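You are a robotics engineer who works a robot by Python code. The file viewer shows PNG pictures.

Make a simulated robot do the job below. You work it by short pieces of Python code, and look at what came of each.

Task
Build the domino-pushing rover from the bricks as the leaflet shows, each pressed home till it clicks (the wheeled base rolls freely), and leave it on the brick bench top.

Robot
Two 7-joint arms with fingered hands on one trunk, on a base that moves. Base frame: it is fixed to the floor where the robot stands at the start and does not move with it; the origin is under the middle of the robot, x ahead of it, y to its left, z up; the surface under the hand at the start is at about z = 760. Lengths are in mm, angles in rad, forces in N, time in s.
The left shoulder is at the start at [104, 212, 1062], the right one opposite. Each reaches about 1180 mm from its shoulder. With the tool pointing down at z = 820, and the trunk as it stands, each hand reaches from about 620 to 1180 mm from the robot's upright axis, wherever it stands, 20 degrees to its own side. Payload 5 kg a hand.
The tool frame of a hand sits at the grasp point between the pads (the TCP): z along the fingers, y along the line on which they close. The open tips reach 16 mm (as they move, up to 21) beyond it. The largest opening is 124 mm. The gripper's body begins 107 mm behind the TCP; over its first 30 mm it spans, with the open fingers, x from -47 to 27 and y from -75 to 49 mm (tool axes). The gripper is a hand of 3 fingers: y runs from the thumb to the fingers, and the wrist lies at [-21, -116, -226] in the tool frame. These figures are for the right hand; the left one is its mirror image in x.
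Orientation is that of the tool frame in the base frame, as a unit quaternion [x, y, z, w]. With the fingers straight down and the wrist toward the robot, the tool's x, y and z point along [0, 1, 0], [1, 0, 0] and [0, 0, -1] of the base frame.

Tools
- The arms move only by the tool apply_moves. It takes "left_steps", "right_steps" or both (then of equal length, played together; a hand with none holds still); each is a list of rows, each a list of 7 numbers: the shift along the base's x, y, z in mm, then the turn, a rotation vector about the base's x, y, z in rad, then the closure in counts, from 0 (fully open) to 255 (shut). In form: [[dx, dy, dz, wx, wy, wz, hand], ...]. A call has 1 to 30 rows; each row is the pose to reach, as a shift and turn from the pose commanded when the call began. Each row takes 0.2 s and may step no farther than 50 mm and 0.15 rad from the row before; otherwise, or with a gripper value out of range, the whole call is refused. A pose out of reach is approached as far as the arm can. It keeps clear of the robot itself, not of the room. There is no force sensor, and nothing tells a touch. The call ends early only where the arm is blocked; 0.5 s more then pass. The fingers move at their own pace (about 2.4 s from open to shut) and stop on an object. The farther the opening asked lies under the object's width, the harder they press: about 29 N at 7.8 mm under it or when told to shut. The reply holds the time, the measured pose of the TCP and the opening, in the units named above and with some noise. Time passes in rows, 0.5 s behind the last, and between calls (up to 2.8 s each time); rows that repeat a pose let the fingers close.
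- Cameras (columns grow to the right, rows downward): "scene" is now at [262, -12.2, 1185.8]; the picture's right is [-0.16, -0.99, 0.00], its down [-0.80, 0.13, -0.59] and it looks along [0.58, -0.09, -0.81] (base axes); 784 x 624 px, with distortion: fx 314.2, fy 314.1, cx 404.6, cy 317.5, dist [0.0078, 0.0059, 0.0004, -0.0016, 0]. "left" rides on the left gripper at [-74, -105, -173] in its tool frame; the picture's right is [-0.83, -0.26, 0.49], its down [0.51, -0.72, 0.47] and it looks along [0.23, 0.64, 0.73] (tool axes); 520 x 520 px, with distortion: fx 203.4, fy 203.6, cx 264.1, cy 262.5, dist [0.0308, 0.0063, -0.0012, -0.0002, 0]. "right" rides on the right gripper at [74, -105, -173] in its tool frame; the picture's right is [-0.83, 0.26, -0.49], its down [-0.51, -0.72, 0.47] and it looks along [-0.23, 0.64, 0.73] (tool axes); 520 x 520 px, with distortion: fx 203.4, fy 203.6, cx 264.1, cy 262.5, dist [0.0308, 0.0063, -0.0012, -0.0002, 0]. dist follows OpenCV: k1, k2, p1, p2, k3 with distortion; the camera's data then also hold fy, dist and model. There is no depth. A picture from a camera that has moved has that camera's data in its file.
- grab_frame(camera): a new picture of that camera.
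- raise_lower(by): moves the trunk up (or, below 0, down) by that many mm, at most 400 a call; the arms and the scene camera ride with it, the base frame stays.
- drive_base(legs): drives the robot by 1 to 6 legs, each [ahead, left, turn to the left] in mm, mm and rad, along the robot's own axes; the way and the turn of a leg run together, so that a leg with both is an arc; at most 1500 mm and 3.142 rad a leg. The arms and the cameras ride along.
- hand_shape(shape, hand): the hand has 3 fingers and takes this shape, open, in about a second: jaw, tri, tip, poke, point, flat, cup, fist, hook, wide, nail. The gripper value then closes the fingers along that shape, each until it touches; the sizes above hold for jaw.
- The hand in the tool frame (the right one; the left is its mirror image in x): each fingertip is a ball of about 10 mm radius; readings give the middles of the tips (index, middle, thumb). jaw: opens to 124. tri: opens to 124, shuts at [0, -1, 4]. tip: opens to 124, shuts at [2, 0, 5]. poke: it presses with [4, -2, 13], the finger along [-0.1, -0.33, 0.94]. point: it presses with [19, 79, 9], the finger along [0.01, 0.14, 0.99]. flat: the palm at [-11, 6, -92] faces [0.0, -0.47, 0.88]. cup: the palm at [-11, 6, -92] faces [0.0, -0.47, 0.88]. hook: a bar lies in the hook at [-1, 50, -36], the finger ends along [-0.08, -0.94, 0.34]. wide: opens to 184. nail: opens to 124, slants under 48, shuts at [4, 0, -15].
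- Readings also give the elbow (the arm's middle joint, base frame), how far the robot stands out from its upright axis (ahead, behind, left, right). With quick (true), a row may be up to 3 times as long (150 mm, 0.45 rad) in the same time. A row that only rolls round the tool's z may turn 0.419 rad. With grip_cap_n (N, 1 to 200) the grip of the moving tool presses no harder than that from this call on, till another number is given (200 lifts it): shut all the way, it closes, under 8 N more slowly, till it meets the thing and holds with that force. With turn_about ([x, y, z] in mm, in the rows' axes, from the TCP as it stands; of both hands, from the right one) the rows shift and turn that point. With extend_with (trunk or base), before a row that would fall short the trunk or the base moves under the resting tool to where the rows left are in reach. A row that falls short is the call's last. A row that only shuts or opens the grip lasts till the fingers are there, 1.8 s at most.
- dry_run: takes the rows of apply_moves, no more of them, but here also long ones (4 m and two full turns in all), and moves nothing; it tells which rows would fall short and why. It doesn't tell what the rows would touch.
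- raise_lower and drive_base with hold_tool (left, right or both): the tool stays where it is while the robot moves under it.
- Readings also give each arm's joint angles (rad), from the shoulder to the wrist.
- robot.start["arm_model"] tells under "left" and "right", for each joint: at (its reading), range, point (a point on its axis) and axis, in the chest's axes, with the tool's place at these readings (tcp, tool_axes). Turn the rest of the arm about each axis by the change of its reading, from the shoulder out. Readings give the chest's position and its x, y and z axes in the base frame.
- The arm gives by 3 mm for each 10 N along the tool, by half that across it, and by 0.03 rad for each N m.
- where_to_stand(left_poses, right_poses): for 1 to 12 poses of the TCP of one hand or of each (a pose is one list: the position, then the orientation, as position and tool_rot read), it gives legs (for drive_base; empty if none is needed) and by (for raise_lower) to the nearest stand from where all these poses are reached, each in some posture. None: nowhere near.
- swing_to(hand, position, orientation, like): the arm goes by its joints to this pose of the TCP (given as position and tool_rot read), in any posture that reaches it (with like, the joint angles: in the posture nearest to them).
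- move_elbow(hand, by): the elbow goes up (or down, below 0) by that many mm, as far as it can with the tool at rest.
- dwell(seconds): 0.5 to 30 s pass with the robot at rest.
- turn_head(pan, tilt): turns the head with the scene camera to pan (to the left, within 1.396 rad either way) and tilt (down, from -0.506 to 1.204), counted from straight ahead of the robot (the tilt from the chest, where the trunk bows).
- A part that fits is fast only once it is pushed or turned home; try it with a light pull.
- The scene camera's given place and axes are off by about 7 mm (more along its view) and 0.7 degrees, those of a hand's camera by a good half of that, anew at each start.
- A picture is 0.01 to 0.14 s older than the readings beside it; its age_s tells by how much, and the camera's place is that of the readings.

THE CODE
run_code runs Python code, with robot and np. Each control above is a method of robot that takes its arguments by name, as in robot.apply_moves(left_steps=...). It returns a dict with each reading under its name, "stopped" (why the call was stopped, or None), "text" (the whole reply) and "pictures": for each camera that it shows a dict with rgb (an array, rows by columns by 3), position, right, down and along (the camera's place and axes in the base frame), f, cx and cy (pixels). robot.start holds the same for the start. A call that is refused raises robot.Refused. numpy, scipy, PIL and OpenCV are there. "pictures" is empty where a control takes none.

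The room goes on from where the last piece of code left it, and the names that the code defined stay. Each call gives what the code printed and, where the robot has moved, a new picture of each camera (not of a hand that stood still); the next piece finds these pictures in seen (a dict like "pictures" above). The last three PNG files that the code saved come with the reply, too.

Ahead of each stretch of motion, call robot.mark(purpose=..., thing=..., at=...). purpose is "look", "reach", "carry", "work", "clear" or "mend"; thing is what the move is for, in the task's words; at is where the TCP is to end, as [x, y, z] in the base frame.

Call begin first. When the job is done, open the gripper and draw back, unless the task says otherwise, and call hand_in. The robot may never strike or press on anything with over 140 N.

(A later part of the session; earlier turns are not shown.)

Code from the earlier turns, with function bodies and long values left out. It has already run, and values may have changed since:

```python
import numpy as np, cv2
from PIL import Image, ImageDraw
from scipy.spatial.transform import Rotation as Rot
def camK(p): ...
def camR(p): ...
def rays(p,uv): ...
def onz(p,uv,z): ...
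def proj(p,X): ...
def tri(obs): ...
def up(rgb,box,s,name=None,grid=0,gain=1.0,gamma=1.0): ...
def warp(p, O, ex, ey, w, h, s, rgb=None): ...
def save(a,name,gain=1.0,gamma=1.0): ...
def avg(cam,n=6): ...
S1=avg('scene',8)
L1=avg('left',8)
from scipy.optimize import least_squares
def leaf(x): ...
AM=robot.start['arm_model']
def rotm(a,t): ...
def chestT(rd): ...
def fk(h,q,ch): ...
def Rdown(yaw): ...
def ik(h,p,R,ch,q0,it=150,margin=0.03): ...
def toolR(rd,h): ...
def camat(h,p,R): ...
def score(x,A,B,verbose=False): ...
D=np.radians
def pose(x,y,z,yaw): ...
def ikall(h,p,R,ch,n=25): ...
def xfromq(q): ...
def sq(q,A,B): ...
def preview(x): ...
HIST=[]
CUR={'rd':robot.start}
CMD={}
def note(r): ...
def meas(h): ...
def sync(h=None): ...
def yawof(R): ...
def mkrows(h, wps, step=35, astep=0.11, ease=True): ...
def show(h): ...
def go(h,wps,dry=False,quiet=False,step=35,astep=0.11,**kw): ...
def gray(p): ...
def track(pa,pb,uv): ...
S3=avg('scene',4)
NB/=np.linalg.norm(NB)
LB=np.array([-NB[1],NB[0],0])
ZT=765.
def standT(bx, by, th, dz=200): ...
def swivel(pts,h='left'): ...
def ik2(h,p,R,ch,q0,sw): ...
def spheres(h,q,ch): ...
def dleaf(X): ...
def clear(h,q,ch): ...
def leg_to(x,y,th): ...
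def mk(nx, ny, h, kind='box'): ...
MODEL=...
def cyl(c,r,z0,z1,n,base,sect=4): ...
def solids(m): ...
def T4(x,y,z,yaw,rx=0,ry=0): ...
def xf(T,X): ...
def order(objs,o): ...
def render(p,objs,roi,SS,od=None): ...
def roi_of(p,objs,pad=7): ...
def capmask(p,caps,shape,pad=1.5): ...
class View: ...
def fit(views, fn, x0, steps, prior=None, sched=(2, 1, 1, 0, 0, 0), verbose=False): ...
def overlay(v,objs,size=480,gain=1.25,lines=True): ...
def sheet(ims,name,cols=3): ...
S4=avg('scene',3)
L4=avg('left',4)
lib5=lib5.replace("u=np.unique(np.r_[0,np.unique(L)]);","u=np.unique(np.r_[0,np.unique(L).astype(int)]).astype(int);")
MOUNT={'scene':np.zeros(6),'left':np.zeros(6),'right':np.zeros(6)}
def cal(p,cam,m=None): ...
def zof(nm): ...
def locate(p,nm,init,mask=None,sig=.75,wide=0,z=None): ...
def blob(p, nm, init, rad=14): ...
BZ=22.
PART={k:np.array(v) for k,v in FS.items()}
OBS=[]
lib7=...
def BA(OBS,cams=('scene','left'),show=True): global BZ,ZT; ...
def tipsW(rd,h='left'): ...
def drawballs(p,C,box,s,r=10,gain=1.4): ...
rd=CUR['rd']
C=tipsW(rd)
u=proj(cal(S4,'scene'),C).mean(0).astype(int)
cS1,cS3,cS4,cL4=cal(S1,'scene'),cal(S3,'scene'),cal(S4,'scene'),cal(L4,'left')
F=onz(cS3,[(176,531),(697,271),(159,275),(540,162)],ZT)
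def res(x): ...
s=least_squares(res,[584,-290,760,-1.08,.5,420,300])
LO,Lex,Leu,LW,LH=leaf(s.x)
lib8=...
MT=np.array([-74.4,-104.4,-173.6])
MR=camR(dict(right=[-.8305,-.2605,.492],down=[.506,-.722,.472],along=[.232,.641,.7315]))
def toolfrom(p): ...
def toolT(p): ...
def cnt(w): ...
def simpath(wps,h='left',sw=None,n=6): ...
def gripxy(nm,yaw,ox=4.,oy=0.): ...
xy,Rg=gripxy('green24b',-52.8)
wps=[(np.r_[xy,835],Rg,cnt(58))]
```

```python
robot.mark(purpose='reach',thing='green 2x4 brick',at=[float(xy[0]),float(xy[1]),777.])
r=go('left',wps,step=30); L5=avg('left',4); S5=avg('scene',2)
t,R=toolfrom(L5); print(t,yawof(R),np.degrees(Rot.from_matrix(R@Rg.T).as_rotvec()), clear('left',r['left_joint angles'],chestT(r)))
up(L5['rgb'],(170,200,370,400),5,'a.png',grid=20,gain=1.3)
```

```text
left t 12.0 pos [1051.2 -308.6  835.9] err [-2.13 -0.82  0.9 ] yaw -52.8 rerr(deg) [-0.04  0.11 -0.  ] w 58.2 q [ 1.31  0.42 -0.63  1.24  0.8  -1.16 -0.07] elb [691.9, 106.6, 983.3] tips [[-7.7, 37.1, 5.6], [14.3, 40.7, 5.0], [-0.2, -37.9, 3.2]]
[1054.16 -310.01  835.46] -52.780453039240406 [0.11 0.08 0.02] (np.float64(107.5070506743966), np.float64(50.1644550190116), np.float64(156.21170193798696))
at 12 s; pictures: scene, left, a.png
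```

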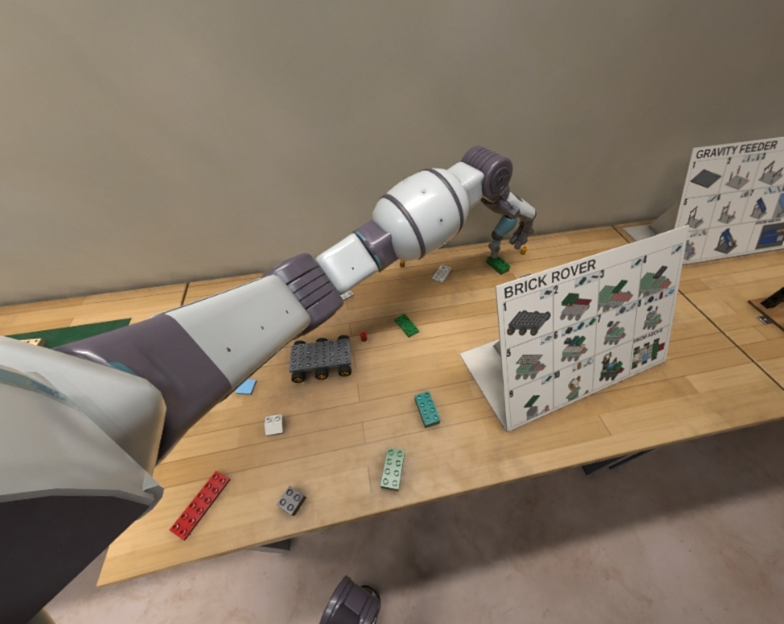

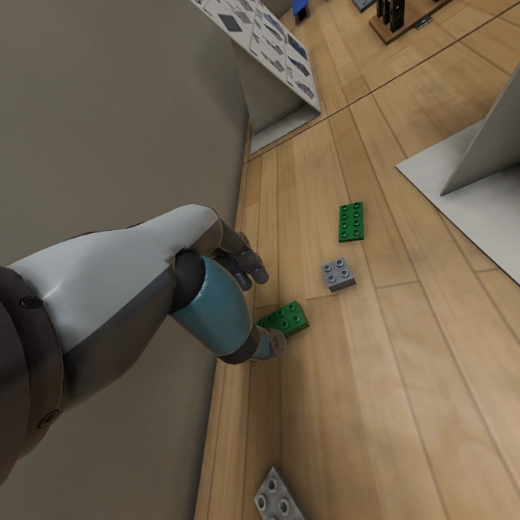

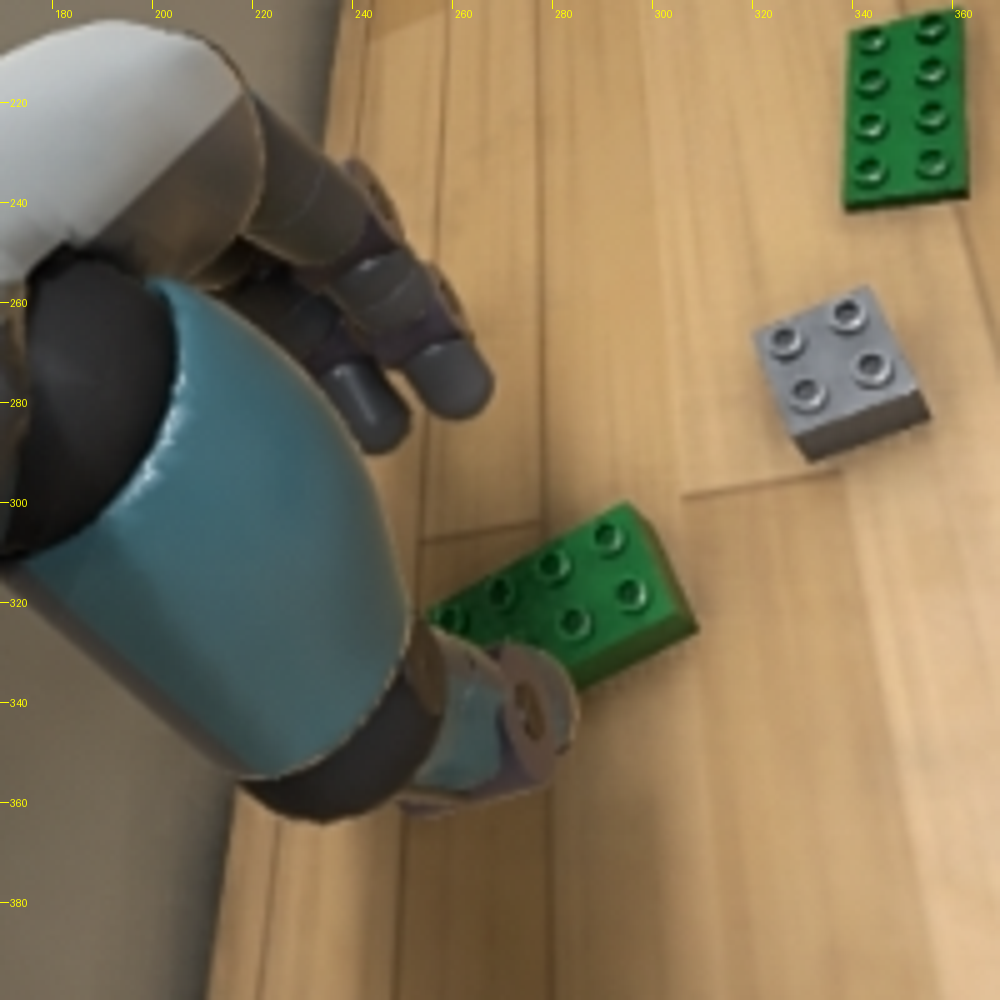

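```python
def pmask(*polys,d=2):
    M=np.zeros((520,520),np.uint8)
    for P_ in polys: cv2.fillPoly(M,[np.array(P_,np.int32)],1)
    return cv2.dilate(M,np.ones((2*d+1,2*d+1),np.uint8))
BODY=[(0,265),(100,232),(192,203),(210,207),(222,222),(222,245),(200,256),(175,315),(130,360),(65,410),(0,500)]
HM={}
HM[58]=pmask(BODY,[(170,250),(205,254),(228,275),(245,300),(252,322),(268,328),(280,329),(285,340),(284,350),(276,359),(248,363),(230,365),(214,357),(170,315)],[(200,210),(222,220),(242,231),(258,251),(268,275),(264,283),(252,283),(246,290),(225,275),(200,256)],d=1)
def addobs(cam,p,names,mask=None,ims=None,init=False):
    q=cal(p,cam)
    for nm in names:
        v,sd,vw,ob=locate(q,nm,blob(q,nm,PART[nm],9) if init else PART[nm],mask=mask,sig=.7 if cam!='scene' else .8); c=np.r_[v[:2],zof(nm)+MODEL[nm]['h']*.75]
        OBS.append((cam,p,nm,proj(q,c)[0],v)); print(nm,v,'moved',v-PART[nm],'rms %.1f'%vw.rms)
        if ims is not None: ims.append(overlay(vw,ob,420))
OBS=[o for o in OBS if o[2]!='gslope']
ims=[]; addobs('left',L5,['green24b','grey22','greenpl2'],HM[58],ims)
BA(OBS,show=False); print(PART['green24b'])
T=toolT(L5); C=xf(T,CUR['rd']['left_fingertips'])
ims.append(drawballs(cal(L5,'left'),C,(220,255,300,365),4.5)); sheet(ims,'a.png',4)
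```

```text
green24b [1057.89 -305.2   128.  ] moved [1.37 0.16 0.84] rms 7.6
grey22 [ 997.96 -380.47   28.8 ] moved [ 1.24 -0.03 -1.38] rms 10.9
greenpl2 [ 994.49 -468.16    7.21] moved [ 1.93 -1.3  -0.22] rms 10.1
scene [ 0.49 -2.19 22.27  3.68 -5.1   3.25] +- [0.96 1.97 2.6  0.59 0.82 0.67]
left [ 4.78 -0.44 -6.16 -1.82  4.29 -4.73] +- [1.61 1.99 2.5  1.36 1.72 0.87]
ZT,BZ 759.7524204284192 21.37290856517724 [3.36 0.5 ]
rms 0.139121704298382
[1057.12 -305.67  127.16]
at 12 s; pictures: a.png
```

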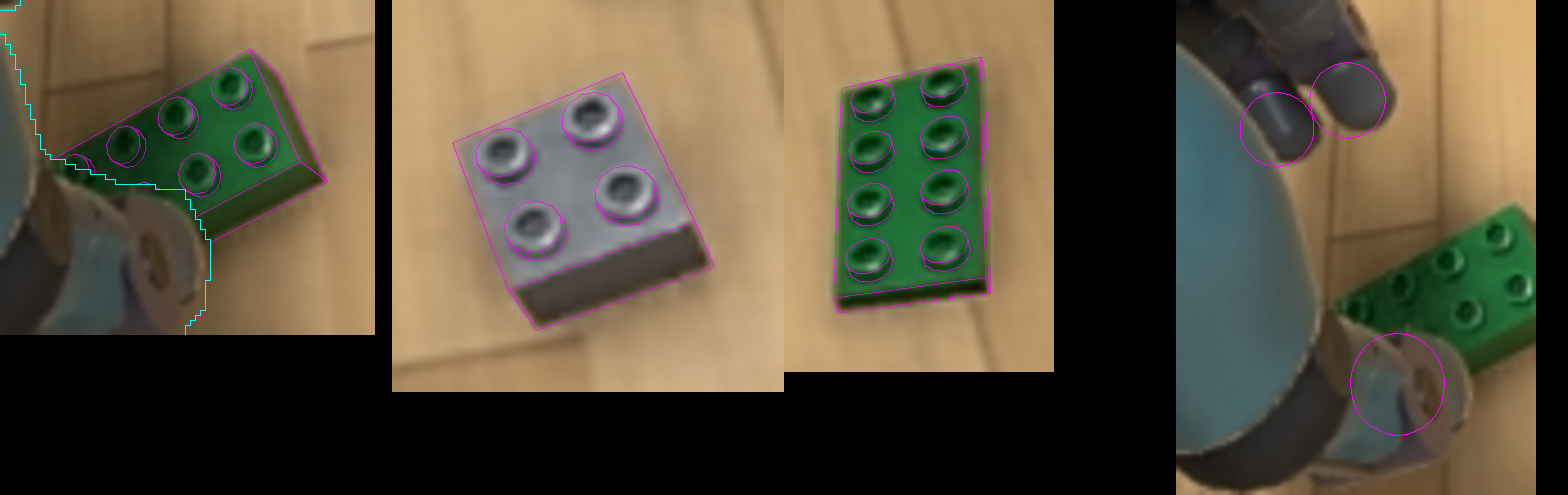

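```python
TIPOBS=[(L5,[-7.7,37.1,5.6],(260.3,275.8)),(L5,[14.3,40.7,5.0],(244.5,283.3)),(L4,[15.9,70.7,5.1],(238.1,265.5)),(L4,[-8.5,71.3,4.1],(253.4,254.8))]
lib7=lib7.replace("return np.r_[np.ravel(r)/.2,np.concatenate(pr)]","""k=cams.index('left'); tp=[(proj(cal(p,'left',x[6*k:6*k+6]),xf(toolT(p),c))[0]-uv)/1.0 for p,c,uv in TIPOBS]
        return np.r_[np.ravel(r)/.2,np.concatenate(pr),np.ravel(tp),EXTRA(x[6*nc])]""")
EXTRA=lambda z:[0.]
open('lib7.py','w').write(lib7); exec(lib7); BA(OBS,show=False)
for p,c,uv in TIPOBS: print(proj(cal(p,'left'),xf(toolT(p),c))[0]-uv)
v,sd,vw,ob=locate(cal(L5,'left'),'green24b',PART['green24b'],mask=HM[58],sig=.7); print(v,PART['green24b'])
def offs(p):
    # commanded pose that gives a wanted true pose, from the camera's place
    t,R=toolfrom(p); return CMD['left'][0]-t, CMD['left'][1]@R.T
print(offs(L5)[0])
```

```text
scene [-0.45 -3.19 20.9   3.18 -4.99  3.89] +- [0.84 0.8  0.93 0.56 0.81 0.61]
left [ 3.43 -0.   -7.86 -3.24  6.09 -3.64] +- [0.61 0.77 1.02 1.16 1.44 0.72]
ZT,BZ 761.9633334634236 21.396196092044235 [1.16 0.51]
rms 0.1440513552206208
[-1.18  0.82]
[-0.92 -0.33]
[0.2  0.47]
[-0.74  1.04]
[1057.49 -304.41  127.99] [1057.51 -304.48  127.16]
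[-0.83  2.23 -0.46]
at 12 s; pictures: none, as the robot has not moved
```

```python
OFF=[offs(L5)]
def gt(wps,**kw):
    dp,dR=OFF[0]
    return go('left',[(None if w[0] is None else np.array(w[0],float)+dp,None if w[1] is None else dR@w[1])+tuple(w[2:]) for w in wps],**kw)
def look(n=3,upd=True):
    p=avg('left',n); t,R=toolfrom(p)
    print('  true',t,'yaw %.2f'%yawof(R),'tilt',np.degrees([R[0,2],R[1,2]]),'cmd-true',CMD['left'][0]-t)
    if upd: OFF[0]=offs(p)
    return p
PART['green24b'][2]=127.7
xy,Rg=gripxy('green24b',-52.3,4,0.3)
r=gt([(np.r_[xy,800],Rg,None,20),(np.r_[xy,781],Rg,None,12)]); L6=look()
r=gt([(None,None,255)]); L7=look(upd=False)
sheet([np.array(up(p['rgb'],(215,240,325,350),6,grid=20,gain=1.3)) for p in(L6,L7)],'a.png')
```

```text
left t 13.8 pos [1053.  -305.   778.9] err [-0.34 -0.54 -1.64] yaw -52.2 rerr(deg) [0.22 0.12 0.13] w 58.3 q [ 1.27  0.41 -0.65  1.19  0.79 -1.08 -0.09] elb [686.1, 107.7, 967.3] tips [[-8.0, 38.5, 5.2], [15.1, 39.3, 5.3], [-0.5, -39.6, 4.3]]
  true [1053.41 -305.22  779.61] yaw -52.29 tilt [-0.17  0.05] cmd-true [-0.08  0.76  0.93]
left t 15.5 pos [1053.  -305.1  778.5] err [-0.34 -0.64 -2.04] yaw -52.2 rerr(deg) [0.22 0.12 0.13] w 26.3 q [ 1.27  0.41 -0.65  1.19  0.79 -1.07 -0.09] elb [686.1, 107.7, 967.3] tips [[-9.6, 20.4, 5.9], [14.3, 23.5, 4.4], [0.1, -25.7, 4.5]]
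  true [1053.47 -305.22  779.18] yaw -52.29 tilt [-0.18  0.06] cmd-true [-0.13  0.76  1.36]
at 16 s; pictures: scene, left, a.png
```

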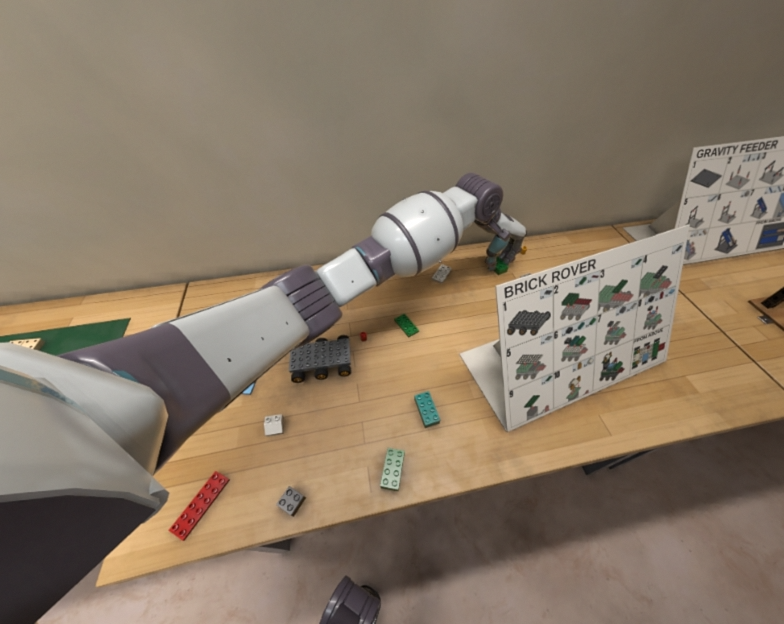

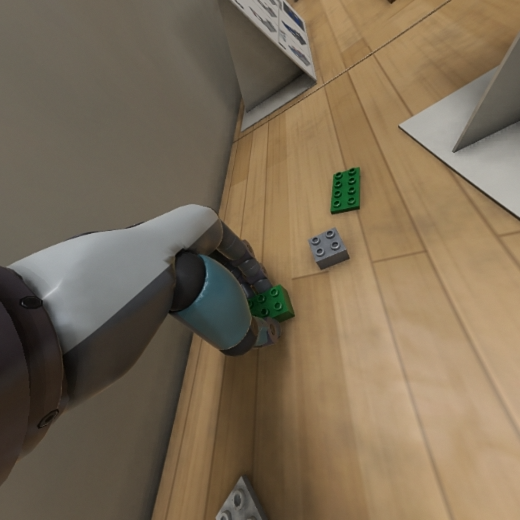

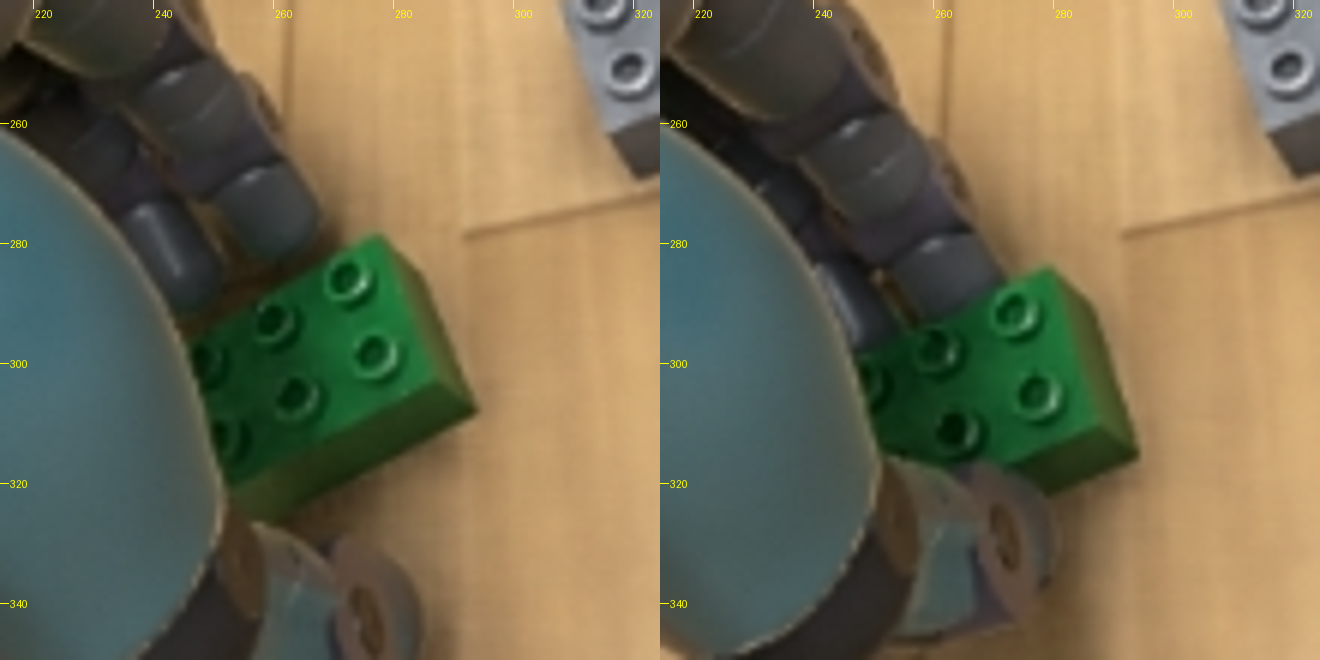

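```python
qn=np.array([1.0,.5,-.5,1.8,.5,-1.3,.6])
TN={'g24a':((490,-74,778),-4),'red-':((407,241,775),-109),'red+':((407,241,775),71),'dg22':((424,89,778),-23),'gpl':((817,-66,775),39),'bpl':((837,333,775),56),'w44a':((902,247,775),-54),'w44a+':((902,247,775),36),'w44b':((903,127,775),-45),'teal':((606,-128,778),24),'gsl':((550,345,778),-25),'wsl':((546,164,778),-75),'blue':((619,254,775),1),'b22':((737,353,778),10),'rov':((695,127,810),14),'rov76':((695,127,810),-76),'tow':((686,158,945),14),'tow76':((686,158,945),-76),'w24':((1007,-147,775),-23)}
rg=np.array(AM['left']['range'])
for st in((0,0,0),(-30,-60,0),(-60,-20,-.2),(-20,-120,.15),(-50,-60,-.2)):
    c=standT(*st); o=[]
    for k,(p,yw) in TN.items():
        q,ok=ik2('left',p,Rdown(D(yw)),c,qn,50); mg=np.minimum(q-rg[:,0],rg[:,1]-q)
        o.append('%s:%s'%(k,'%.2f(j%d)'%(mg.min(),mg.argmin()+1) if ok else 'NO'))
    print(st,' '.join(o))
```

```text
(0, 0, 0) g24a:0.25(j6) red-:0.30(j6) red+:0.06(j6) dg22:NO gpl:0.27(j6) bpl:0.35(j6) w44a:0.85(j6) w44a+:0.57(j6) w44b:0.83(j2) teal:0.06(j6) gsl:0.36(j4) wsl:0.45(j4) blue:0.38(j4) b22:0.69(j4) rov:0.39(j6) rov76:0.66(j6) tow:0.16(j6) tow76:0.51(j6) w24:NO
(-30, -60, 0) g24a:0.27(j4) red-:0.23(j6) red+:0.04(j6) dg22:0.06(j4) gpl:0.32(j6) bpl:0.45(j6) w44a:0.77(j4) w44a+:0.66(j6) w44b:0.84(j2) teal:0.13(j6) gsl:0.49(j4) wsl:0.55(j4) blue:0.47(j4) b22:0.78(j6) rov:0.47(j6) rov76:0.63(j6) tow:0.26(j6) tow76:0.48(j6) w24:NO
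(-60, -20, -0.2) g24a:0.27(j4) red-:0.27(j6) red+:0.07(j6) dg22:0.05(j4) gpl:0.30(j6) bpl:0.41(j6) w44a:0.86(j6) w44a+:0.63(j6) w44b:0.95(j6) teal:0.10(j6) gsl:0.44(j4) wsl:0.51(j4) blue:0.43(j4) b22:0.75(j6) rov:0.44(j6) rov76:0.64(j6) tow:0.23(j6) tow76:0.49(j6) w24:NO
(-20, -120, 0.15) g24a:0.26(j4) red-:0.17(j6) red+:0.04(j6) dg22:0.11(j4) gpl:0.38(j6) bpl:0.54(j6) w44a:0.47(j4) w44a+:0.75(j6) w44b:0.71(j2) teal:0.18(j6) gsl:0.61(j4) wsl:0.58(j6) blue:0.56(j4) b22:0.83(j6) rov:0.53(j6) rov76:0.60(j6) tow:0.33(j6) tow76:0.48(j6) w24:NO
(-50, -60, -0.2) g24a:0.21(j4) red-:0.20(j6) red+:0.04(j6) dg22:NO gpl:0.29(j6) bpl:0.44(j6) w44a:0.84(j6) w44a+:0.64(j6) w44b:0.94(j6) teal:0.11(j6) gsl:0.48(j4) wsl:0.51(j4) blue:0.44(j4) b22:0.78(j6) rov:0.46(j6) rov76:0.62(j6) tow:0.26(j6) tow76:0.49(j6) w24:0.42(j4)
at 16 s; pictures: none, as the robot has not moved
```

```python
robot.mark(purpose='carry',thing='green 2x4 brick',at=[702,127,812])
r=gt([(np.r_[xy,795],None,None,10),(np.r_[xy-[10,-10],855],None,None,30)]); L8=look(4)
lg=leg_to(-30,-60,0); r=note(robot.drive_base(legs=[lg])); print(r['robot x, y, heading'])
r=note(robot.turn_head(pan=0.2,tilt=0.85)); sync(); show('left'); L9=look(4); S6=avg('scene',3)
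sheet([np.array(up(p['rgb'],(215,240,325,350),6,grid=20,gain=1.3)) for p in(L8,L9)],'a.png')
```

```text
left t 17.0 pos [1044.4 -295.7  855.8] err [ 0.31  0.23 -0.13] yaw -52.2 rerr(deg) [ 0.07 -0.18  0.13] w 23.6 q [ 1.3   0.46 -0.62  1.32  0.8  -1.2  -0.03] elb [693.1, 126.7, 982.5] tips [[-8.2, 20.8, 5.8], [16.5, 22.2, 4.6], [0.0, -25.6, 3.4]]
  true [1045.35 -294.15  854.9 ] yaw -52.27 tilt [0.21 0.07] cmd-true [-1.27 -1.78  1.03]
[-32.2, -57.7, -0.007]
left t 20.3 pos [884.2 109.8 854.3] err [0. 0. 0.] yaw -27.0 rerr(deg) [0. 0. 0.] w 23.6 q [ 1.3   0.46 -0.62  1.32  0.8  -1.2  -0.04] elb [389.7, 342.3, 983.5] tips [[-8.2, 20.8, 5.8], [16.5, 22.2, 4.6], [0.0, -25.6, 3.4]]
  true [884.19 109.96 854.91] yaw -27.04 tilt [0.13 0.09] cmd-true [ 0.01 -0.16 -0.61]
at 20 s; pictures: scene, right, left, a.png
```

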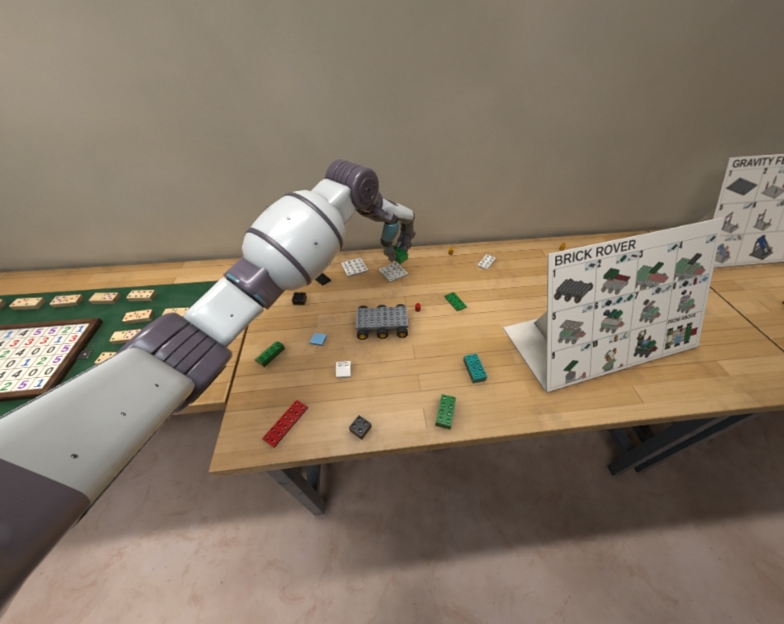

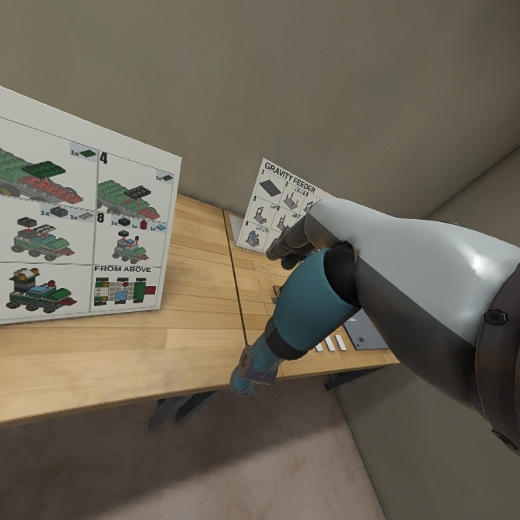

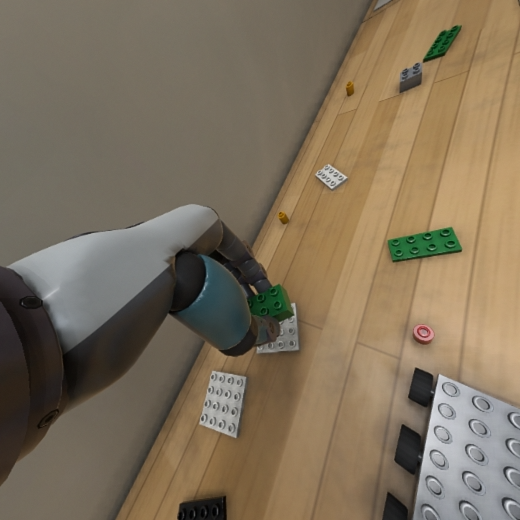

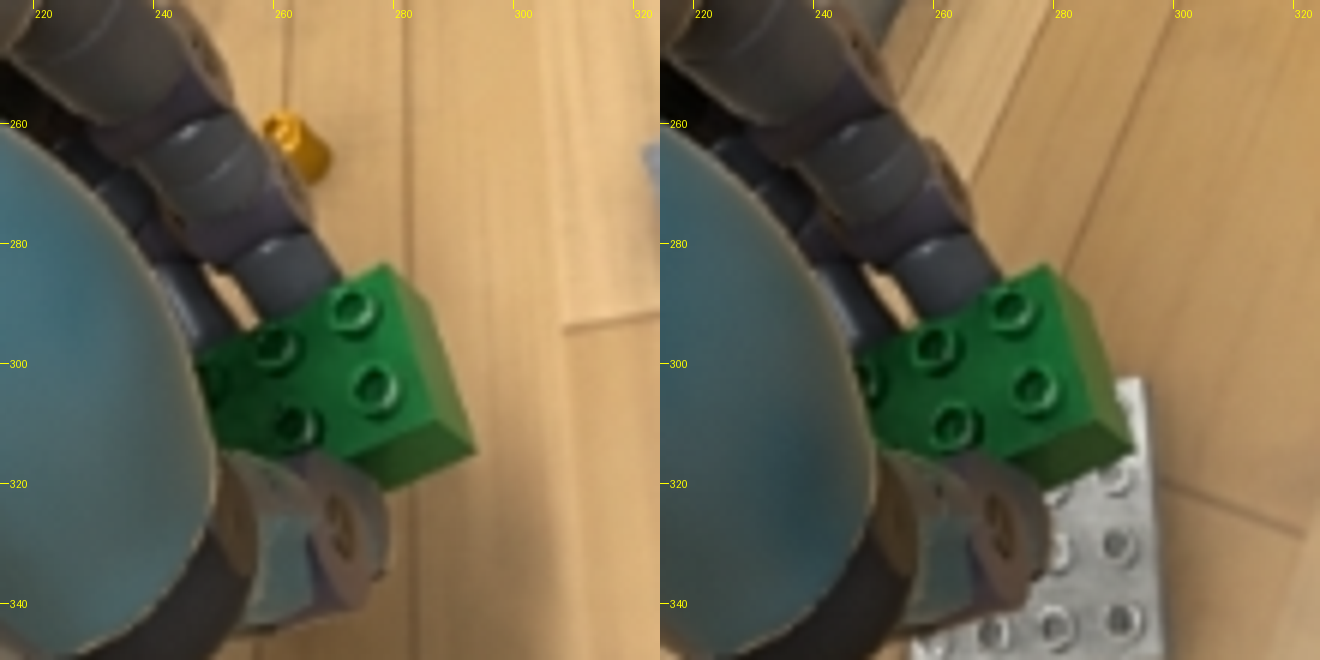

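```python
HM[32]=pmask(BODY,[(170,250),(205,254),(228,272),(245,298),(250,315),(258,315),(266,315),(274,319),(279,328),(277,337),(270,343),(250,346),(230,356),(214,350),(170,315)],[(200,210),(222,220),(246,238),(262,262),(271,285),(258,292),(247,297),(225,275),(200,256)],d=1)
OBS=[o for o in OBS]
addobs('left',L6,['grey22','greenpl2']); addobs('left',L8,['grey22','greenpl2']); addobs('left',L9,['greenpl','redcyl','w24','y1','y2','grey22','greenpl2','w44a','base'],HM[32])
addobs('scene',S6,['red26','dg22','green24a','teal','wslope','blue','redcyl','greenpl','w24','base','w44a','black22'])
BA(OBS,show=False)
lib9=r'''
FLIP=np.eye(4); FLIP[:3,:3]=[[0,1,0],[1,0,0],[0,0,-1]]
def Tu(p): return toolT(p)@FLIP
def TC(nm,v):
    # v: x,y,z of the underside's middle when level, yaw, tilts (deg) about the part's middle
    h=MODEL[nm]['h']/2; return T4(v[0],v[1],v[2]+h,D(v[3]),D(v[4]),D(v[5]))@T4(0,0,-h,0)
def inhand(ps,nm,v0,mask,prior=(10,10,1,15,4,4),bg=None,sched=(2,1,1,0,0,0,0)):
    bg=bg or []
    fn=lambda v,k: bg+[(nm,Tu(ps[k])@TC(nm,v))]
    vs=[View(cal(p,'left'),fn(v0,k),focus=[len(bg)],mask=mask,sig=.7,pad=8,SS=6) for k,p in enumerate(ps)]
    v,sd=fit(vs,fn,v0,(.3,.3,.3,.6,1,1),prior=prior,sched=sched)
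    print('inhand',nm,v,'+-',sd,'rms',[round(float(w.rms),1) for w in vs]); return v,[overlay(w,fn(v,k),420) for k,w in enumerate(vs)]
'''
open('lib9.py','w').write(lib9); exec(lib9)
z6=ZT-toolfrom(L6)[0][2]; z7=ZT-toolfrom(L7)[0][2]; print(z6,z7); ims=[]
for pr in((10,10,.05,15,.05,.05),(10,10,5,15,10,10)):
    v,im=inhand([L6],'green24b',[0,4,z6,0,0,0],HM[58],pr)
    v,im2=inhand([L7],'green24b',[-3,4,z7,-7,0,0],HM[32],pr)
    v,im3=inhand([L8],'green24b',[-3,4,z7,-7,0,0],HM[32],pr)
    v,im4=inhand([L9],'green24b',[-3,4,z7,-7,0,0],HM[32],pr); ims+=im+im2+im3
sheet(ims,'a.png',3)
```

```text
grey22 [ 995.3  -379.84   28.73] moved [-2.38 -0.15 -1.45] rms 11.5
greenpl2 [ 992.07 -467.45    7.25] moved [-2.17 -0.32 -0.18] rms 11.0
grey22 [ 996.35 -376.85   28.94] moved [-1.32  2.84 -1.24] rms 11.7
greenpl2 [ 992.85 -463.94    7.26] moved [-1.39  3.2  -0.17] rms 11.9
greenpl [815.36 -64.35 129.44] moved [-1.94  1.15  0.01] rms 13.9
redcyl [766.4   30.79 -14.23] moved [-2.18 -0.35 -4.52] rms 14.6
w24 [1004.51 -145.49   66.55] moved [-3.13  0.78 -0.03] rms 14.9
y1 [1028.79  -32.42   -1.52] moved [-2.09 -0.29  4.72] rms 11.0
y2 [1123.27 -383.18    2.88] moved [ -2.38   1.96 -30.64] rms 7.6
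grey22 [ 994.44 -376.41   28.22] moved [-3.23  3.28 -1.96] rms 10.5
greenpl2 [ 990.99 -463.33    7.47] moved [-3.25  3.81  0.04] rms 10.8
w44a [899.84 247.38  35.96] moved [-2.45 -0.24  0.29] rms 14.5
base [697.07 111.39 -75.27] moved [-1.76 -0.72  0.18] rms 12.8
red26 [407.15 240.83 -19.27] moved [-0.3   0.25  0.15] rms 9.2
dg22 [424.41  89.55 -23.48] moved [-0.44 -0.04 -0.32] rms 12.0
green24a [490.3  -73.5   86.57] moved [-0.13 -0.    0.15] rms 9.9
teal [ 606.54 -127.41  113.4 ] moved [-0.1   0.01 -0.54] rms 11.4
wslope [546.29 164.93 194.48] moved [ 0.38  0.3  -0.04] rms 12.1
blue [619.78 254.67   0.19] moved [ 0.33  0.17 -0.67] rms 6.5
redcyl [768.64  31.31 -17.48] moved [ 0.05  0.16 -7.77] rms 9.7
greenpl [816.73 -65.77 129.22] moved [-0.57 -0.27 -0.21] rms 10.8
w24 [1007.25 -146.66   67.06] moved [-0.39 -0.39  0.48] rms 11.0
base [699.43 112.29 -75.4 ] moved [0.6  0.19 0.04] rms 9.8
w44a [901.75 248.65  36.42] moved [-0.54  1.04  0.75] rms 10.6
black22 [737.17 352.97  13.24] moved [ 0.08 -0.04  2.99] rms 10.6
scene [-1.51 -1.49 23.04  2.66 -5.08  4.83] +- [0.66 0.68 0.8  0.51 0.7  0.54]
left [ 0.61  1.28 -4.6  -2.01  1.09 -0.38] +- [0.52 0.64 0.86 0.73 1.23 0.57]
ZT,BZ 758.9635345077293 21.974129319686597 [0.97 0.39]
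rms 0.2989065199204314
-20.64450165978235 -20.2144038898615
inhand green24b [  2.52   4.57 -20.66   0.24   0.01  -0.01] +- [0.12 0.07 0.05 0.27 0.05 0.05] rms [7.2]
inhand green24b [ -2.75   5.8  -20.23  -4.23   0.02  -0.01] +- [0.16 0.08 0.05 0.33 0.05 0.05] rms [7.4]
inhand green24b [ -1.86   6.3  -20.22  -3.65   0.02  -0.01] +- [0.14 0.09 0.05 0.33 0.05 0.05] rms [8.6]
inhand green24b [ -1.53   6.16 -20.22  -4.72   0.01  -0.  ] +- [0.19 0.11 0.05 0.45 0.05 0.05] rms [11.0]
inhand green24b [  4.45   5.4  -23.77  -0.03  -0.06  -0.8 ] +- [0.3  0.14 0.46 0.3  0.43 0.41] rms [7.2]
inhand green24b [ -1.17   6.51 -22.48  -4.25   1.11  -0.95] +- [0.33 0.12 0.51 0.33 0.43 0.51] rms [7.2]
inhand green24b [  0.48   7.41 -23.89  -3.7    1.7   -0.42] +- [0.28 0.13 0.42 0.34 0.48 0.51] rms [7.6]
inhand green24b [ -0.05   7.13 -22.79  -3.82   1.7   -0.5 ] +- [0.35 0.19 0.62 0.45 0.63 0.67] rms [9.9]
at 20 s; pictures: a.png
```

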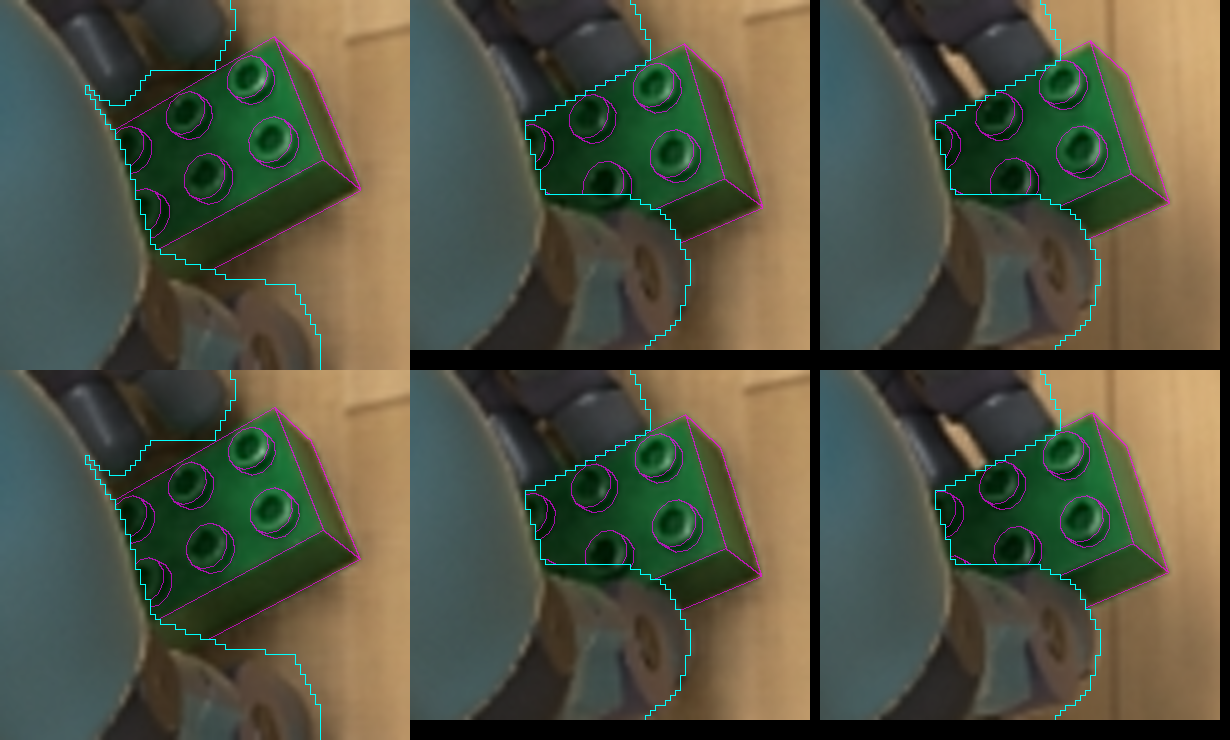

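```python
print([(i,r['t']) for i,r in enumerate(HIST)])
RD={id(L1):robot.start,id(L4):HIST[4],id(L5):HIST[5],id(L6):HIST[6],id(L7):HIST[7],id(L8):HIST[8],id(L9):HIST[10]}
def repose(p,src):
    r=RD[id(p)]; q=dict(p)
    if src=='cam': return q
    if src=='tcp': t,R=np.array(r['left_position']),toolR(r,'left')
    if src=='fk': t,R=fk('left',r['left_joint angles'],chestT(r))[:2]
    if src=='tcp+camR': t,R=np.array(r['left_position']),toolfrom(p)[1]
    if src=='mean':
        t,R=fk('left',r['left_joint angles'],chestT(r))[:2]; t=(t+np.array(r['left_position'])+toolfrom(p)[0])/3; R=toolfrom(p)[1]
    q['position']=t+R@MT; q['right'],q['down'],q['along']=MR@R.T; return q
for p in(L1,L4,L5,L6,L7,L8,L9):
    r=RD[id(p)]; t=np.array(r['left_position']); R=toolR(r,'left'); tf,Rf=fk('left',r['left_joint angles'],chestT(r))[:2]; tc,Rc=toolfrom(p)
    print(r['t'],'cam-tcp',tc-t,np.degrees(Rot.from_matrix(Rc@R.T).as_rotvec()),'fk-tcp',tf-t,np.degrees(Rot.from_matrix(Rf@R.T).as_rotvec()))
import copy
keep=(copy.deepcopy(MOUNT),copy.deepcopy(PART),ZT,BZ)
for src in('cam','tcp','fk','tcp+camR','mean'):
    print('---',src); BA([(o[0],repose(o[1],src) if o[0]=='left' else o[1])+o[2:] for o in OBS],show=False)
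```

```text
[(0, 1.5), (1, 3.0), (2, 6.5), (3, 8.4), (4, 9.8), (5, 12.0), (6, 13.8), (7, 15.5), (8, 17.0), (9, 19.1), (10, 20.3)]
0.0 cam-tcp [-0.07 -0.64  2.02] [ 0.03 -0.05 -0.07] fk-tcp [ 0.36 -1.62  0.63] [-0.06  0.14  0.06]
9.8 cam-tcp [ 0.47 -0.61 -0.44] [-0.03  0.06  0.05] fk-tcp [ 0.62 -1.71 -0.32] [-0.11 -0.09 -0.02]
12.0 cam-tcp [ 2.96 -1.41 -0.44] [ 0.14 -0.03  0.02] fk-tcp [ 1.36 -1.63 -1.36] [0.04 0.04 0.02]
13.8 cam-tcp [ 0.41 -0.22  0.71] [-0.06  0.13 -0.1 ] fk-tcp [-0.27  1.58  0.13] [0.04 0.06 0.05]
15.5 cam-tcp [ 0.47 -0.12  0.68] [-0.05  0.14 -0.1 ] fk-tcp [-0.82 -0.23  0.82] [-0.11  0.02 -0.02]
17.0 cam-tcp [ 0.95  1.55 -0.9 ] [ 0.1   0.05 -0.09] fk-tcp [-0.69 -0.62  0.28] [-0.08  0.06  0.03]
20.3 cam-tcp [-0.01  0.16  0.61] [ 0.03 -0.03 -0.07] fk-tcp [-0.67 -0.13  0.96] [-0.06 -0.1   0.03]
--- cam
scene [-1.51 -1.49 23.04  2.66 -5.08  4.83] +- [0.66 0.68 0.8  0.51 0.7  0.54]
left [ 0.61  1.28 -4.6  -2.01  1.09 -0.38] +- [0.52 0.64 0.86 0.73 1.23 0.57]
ZT,BZ 758.963538096273 21.974128486242332 [0.97 0.39]
rms 0.29890654677172424
--- tcp
scene [-1.54 -1.39 23.39  3.27 -5.2   4.47] +- [0.65 0.66 0.79 0.5  0.69 0.51]
left [-0.07  1.05 -5.19 -1.54 -2.38 -1.1 ] +- [0.49 0.61 0.82 0.65 1.06 0.51]
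ZT,BZ 759.0654076344787 21.90473547890784 [0.94 0.38]
rms 0.1825122202503622
--- fk
scene [-0.17 -0.83 23.55  2.99 -4.67  4.67] +- [0.66 0.66 0.78 0.5  0.71 0.51]
left [-0.51 -0.37 -3.59  1.9  -3.05 -2.38] +- [0.49 0.6  0.82 0.68 1.04 0.5 ]
ZT,BZ 757.5690589319134 22.329940264768034 [0.93 0.38]
rms 0.20036450835022734
--- tcp+camR
scene [-1.84 -1.28 23.66  3.22 -5.23  4.43] +- [0.66 0.67 0.79 0.5  0.69 0.51]
left [ 0.03  1.22 -4.99 -1.24 -1.71 -0.42] +- [0.49 0.63 0.83 0.67 1.06 0.51]
ZT,BZ 758.8508369937688 21.871369602189105 [0.95 0.38]
rms 0.1848070959556151
--- mean
scene [-1.71 -1.07 23.83  2.85 -5.05  4.76] +- [0.66 0.68 0.8  0.5  0.69 0.52]
left [ 0.01  1.24 -4.1  -0.68 -0.61 -0.49] +- [0.51 0.64 0.84 0.67 1.1  0.52]
ZT,BZ 758.1775845961284 22.081481505807687 [0.97 0.38]
rms 0.18944336484936874
at 20 s; pictures: none, as the robot has not moved
```

```python
def fuse(p,r=None):
    r=r or CUR['rd']; q=dict(p); tf,Rf=fk('left',r['left_joint angles'],chestT(r))[:2]; tc,Rc=toolfrom(p); Rr=toolR(r,'left')
    t=.5*np.array(r['left_position'])+.28*(tf+[0,.5,0])+.22*tc; R=Rot.from_matrix([Rr,Rf,Rc]).mean([.4,.25,.35]).as_matrix()
    q['position']=t+R@MT; q['right'],q['down'],q['along']=MR@R.T; q['rd']=r; return q
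mp={}
for nm_ in('L1','L4','L5','L6','L7','L8','L9'):
    p=globals()[nm_]; mp[id(p)]=fuse(p,RD[id(p)]); globals()[nm_+'raw']=p; globals()[nm_]=mp[id(p)]
OBS=[(o[0],mp.get(id(o[1]),o[1]))+o[2:] for o in OBS]; TIPOBS=[(mp[id(p)],c,uv) for p,c,uv in TIPOBS]
BA(OBS,show=False)
def look(n=3,upd=True):
    p=fuse(avg('left',n)); t,R=toolfrom(p)
    print('  true',t,'yaw %.2f'%yawof(R),'tilt',np.degrees([R[0,2],R[1,2]]),'cmd-true',CMD['left'][0]-t)
    if upd: OFF[0]=offs(p)
    return p
CASES=[(L5,'grey22',None),(L5,'greenpl2',None),(L6,'grey22',None),(L6,'greenpl2',None),(L6,'green24b',HM[58]),(L8,'grey22',None),(L9,'greenpl',None),(L9,'w44a',HM[32]),(L9,'base',None),(L1,'base',None),(L1,'w44b',None),(L9,'redcyl',None)]
def freez(p,nm,mask,gam=1.):
    q=cal(p,'left'); q['rgb']=255*(np.clip(q['rgb'],0,255)/255)**gam
    fn=lambda v,k:[(nm,T4(v[0],v[1],zof(nm)+v[3],D(v[2])))]
    x=np.r_[PART[nm],0]; vw=View(q,fn(x,0),mask=mask,sig=SIG,pad=8,SS=6); v,sd=fit([vw],fn,x,(.3,.3,.8,.4),prior=(50,50,30,50),sched=(1,0,0,0,0))
    return v[3],vw.cost
SIG=.7
for gam in(1,2.2):
    print(gam,[(nm,np.round(freez(p,nm,m,gam),3).tolist()) for p,nm,m in CASES])
```

```text
scene [-1.36 -1.17 23.59  3.01 -5.03  4.69] +- [0.64 0.66 0.78 0.49 0.69 0.51]
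left [-0.01  0.78 -4.4  -0.61 -1.69 -1.18] +- [0.49 0.6  0.82 0.63 1.05 0.49]
ZT,BZ 758.4335480875329 22.014259018262624 [0.93 0.38]
rms 0.16529518144732097
1 [('grey22', [-4.541, 0.334]), ('greenpl2', [-1.988, 0.28]), ('grey22', [-3.588, 0.353]), ('greenpl2', [-2.267, 0.313]), ('green24b', [-3.72, 0.179]), ('grey22', [-4.342, 0.344]), ('greenpl', [-4.225, 0.382]), ('w44a', [-1.073, 0.477]), ('base', [0.286, 0.433]), ('base', [-0.636, 0.428]), ('w44b', [-2.862, 0.387]), ('redcyl', [-4.645, 0.474])]
2.2 [('grey22', [-3.997, 0.198]), ('greenpl2', [-0.122, 0.079]), ('grey22', [-2.639, 0.218]), ('greenpl2', [-1.016, 0.095]), ('green24b', [-1.276, 0.034]), ('grey22', [-3.849, 0.229]), ('greenpl', [-2.231, 0.147]), ('w44a', [-1.727, 0.461]), ('base', [0.166, 0.405]), ('base', [-1.963, 0.298]), ('w44b', [-3.195, 0.456]), ('redcyl', [-6.76, 0.431])]
at 20 s; pictures: none, as the robot has not moved
```

```python
lib5=lib5.replace("cyl(c,SR,h,h+SH,12,7,6)))","cyl(c,SR,h,h+SH,12,7,6)+[(cyl(c,SI,h,h+SH,12,14,1)[-1][0],np.array([0,0,1.]),18)]))").replace("NL=18","NL=19").replace("GAP=0.1","GAP=0.1; SI=2.6; RR=7.9; DH=0.").replace("cyl((0,0),7.9,","cyl((0,0),RR,").replace("h=m['h'];S=[]","h=m['h']+DH;S=[]")
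open('lib5.py','w').write(lib5); exec(lib5)
def reset():
    for m in MODEL.values(): m.pop('S',None)
def tot(cases):
    reset(); c=[]
    for p,nm,mask in cases:
        q=cal(p,'left'); fn=lambda v,k:[(nm,T4(v[0],v[1],zof(nm),D(v[2])))]
        key=(id(p),nm); x=CACHE.get(key,PART[nm]); vw=View(q,fn(x,0),mask=mask,sig=SIG,pad=8,SS=6); v,sd=fit([vw],fn,x,(.3,.3,.8),prior=(50,50,30),sched=(0,0) if key in CACHE else (1,0,0,0)); CACHE[key]=v
        c.append(np.log(vw.cost))
    return np.mean(c)
CACHE={}; GAP=.35
cs=[c for c in CASES if c[1] not in('base','redcyl')]
tot(cs)
for rep in range(2):
  for name,vals in(('GAP',(.1,.25,.4,.55)),('SR',(4.2,4.5,4.8,5.1)),('SH',(2.6,3.0,3.4,3.8,4.2)),('SI',(2.0,2.4,2.8,3.2)),('SIG',(.4,.5,.6,.7)),('DH',(-.8,-.4,0,.4))):
    cs_=[]
    for v_ in vals: globals()[name]=v_; cs_.append(tot(cs))
    globals()[name]=vals[int(np.argmin(cs_))]; print(name,vals,np.round(np.array(cs_)*100,1))
reset()
print([(nm,np.round(freez(p,nm,m)[0],2)) for p,nm,m in CASES])
```

```text
GAP (0.1, 0.25, 0.4, 0.55) [-126.  -127.7 -127.6 -125.5]
SR (4.2, 4.5, 4.8, 5.1) [-118.5 -125.5 -127.9 -126.3]
SH (2.6, 3.0, 3.4, 3.8, 4.2) [-121.  -124.5 -128.  -130.4 -132.4]
SI (2.0, 2.4, 2.8, 3.2) [-127.4 -130.9 -133.3 -132.2]
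SIG (0.4, 0.5, 0.6, 0.7) [-139.9 -142.3 -139.6 -133.4]
DH (-0.8, -0.4, 0, 0.4) [-145.2 -145.5 -142.3 -137.5]
GAP (0.1, 0.25, 0.4, 0.55) [-141.6 -145.5 -145.7 -142.9]
SR (4.2, 4.5, 4.8, 5.1) [-130.1 -141.3 -145.7 -141.9]
SH (2.6, 3.0, 3.4, 3.8, 4.2) [-124.  -128.9 -134.8 -141.2 -145.7]
SI (2.0, 2.4, 2.8, 3.2) [-135.5 -141.4 -145.6 -143.9]
SIG (0.4, 0.5, 0.6, 0.7) [-144.5 -145.6 -141.  -133.8]
DH (-0.8, -0.4, 0, 0.4) [-143.7 -145.7 -144.4 -140.5]
[('grey22', np.float64(1.08)), ('greenpl2', np.float64(-0.42)), ('grey22', np.float64(0.41)), ('greenpl2', np.float64(-0.55)), ('green24b', np.float64(-0.2)), ('grey22', np.float64(-0.13)), ('greenpl', np.float64(0.11)), ('w44a', np.float64(0.85)), ('base', np.float64(0.97)), ('base', np.float64(0.78)), ('w44b', np.float64(0.19)), ('redcyl', np.float64(-5.66))]
at 20 s; pictures: none, as the robot has not moved
```

```python
for name,vals in(('SH',(4.2,4.6,5.0,5.4)),('DH',(-.8,-.5,-.2,0.1)),('GAP',(.2,.3,.4)),('SR',(4.6,4.75,4.9)),('SI',(2.7,2.9,3.1)),('SH',(4.2,4.5,4.8,5.1)),('SIG',(.45,.5,.55))):
    cs_=[]
    for v_ in vals: globals()[name]=v_; cs_.append(tot(cs))
    globals()[name]=vals[int(np.argmin(cs_))]; print(name,vals,np.round(np.array(cs_)*100,1))
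reset()
print([(nm,float(np.round(freez(p,nm,m)[0],2))) for p,nm,m in CASES])
lib9=lib9.replace('sig=.7','sig=SIG'); exec(lib9)
z6=ZT-toolfrom(L6)[0][2]; z7=ZT-toolfrom(L7)[0][2]; print(z6,z7); ims=[]
for pr in((10,10,.05,15,.05,.05),(10,10,5,15,10,10)):
    v,im=inhand([L6],'green24b',[0,4,z6,0,0,0],HM[58],pr)
    v,im2=inhand([L7],'green24b',[-3,4,z7,-7,0,0],HM[32],pr)
    v,im3=inhand([L8],'green24b',[-3,4,z7,-7,0,0],HM[32],pr)
    v,im4=inhand([L9],'green24b',[-3,4,z7,-7,0,0],HM[32],pr)
sheet(im+im2+im3,'a.png',3)
```

```text
SH (4.2, 4.6, 5.0, 5.4) [-145.6 -147.7 -145.7 -140.8]
DH (-0.8, -0.5, -0.2, 0.1) [-146.9 -147.7 -146.8 -144.1]
GAP (0.2, 0.3, 0.4) [-145.8 -147.6 -147.7]
SR (4.6, 4.75, 4.9) [-145.5 -147.4 -147.9]
SI (2.7, 2.9, 3.1) [-147.1 -147.8 -145.9]
SH (4.2, 4.5, 4.8, 5.1) [-145.5 -147.4 -147.1 -144.3]
SIG (0.45, 0.5, 0.55) [-147.5 -147.3 -145.6]
[('grey22', 0.33), ('greenpl2', -0.46), ('grey22', 0.22), ('greenpl2', -0.66), ('green24b', -0.55), ('grey22', -0.18), ('greenpl', -0.25), ('w44a', 0.78), ('base', 1.39), ('base', 0.78), ('w44b', 3.86), ('redcyl', -5.43)]
-20.658915358027798 -20.445625834294333
inhand green24b [  2.93   4.36 -20.66  -0.06   0.01  -0.01] +- [0.07 0.04 0.05 0.14 0.05 0.05] rms [6.3]
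inhand green24b [ -2.2    5.65 -20.44  -4.38   0.     0.01] +- [0.08 0.05 0.05 0.19 0.05 0.05] rms [6.8]
inhand green24b [ -1.31   5.99 -20.46  -3.97   0.04   0.01] +- [0.08 0.05 0.05 0.18 0.05 0.05] rms [7.3]
inhand green24b [ -1.2    6.01 -20.45  -4.13   0.02   0.01] +- [0.09 0.06 0.05 0.21 0.05 0.05] rms [9.2]
inhand green24b [  3.06   4.39 -20.79  -0.1    0.02  -0.12] +- [0.16 0.09 0.23 0.15 0.2  0.25] rms [6.3]
inhand green24b [ -2.48   5.56 -19.87  -4.33   0.38   0.15] +- [0.17 0.07 0.28 0.19 0.25 0.27] rms [6.8]
inhand green24b [ -0.97   6.31 -20.97  -3.65   1.14   0.54] +- [0.15 0.1  0.26 0.18 0.23 0.26] rms [7.2]
inhand green24b [ -1.13   6.34 -20.58  -3.6    1.28   0.34] +- [0.15 0.09 0.28 0.24 0.31 0.33] rms [9.0]
at 20 s; pictures: a.png
```

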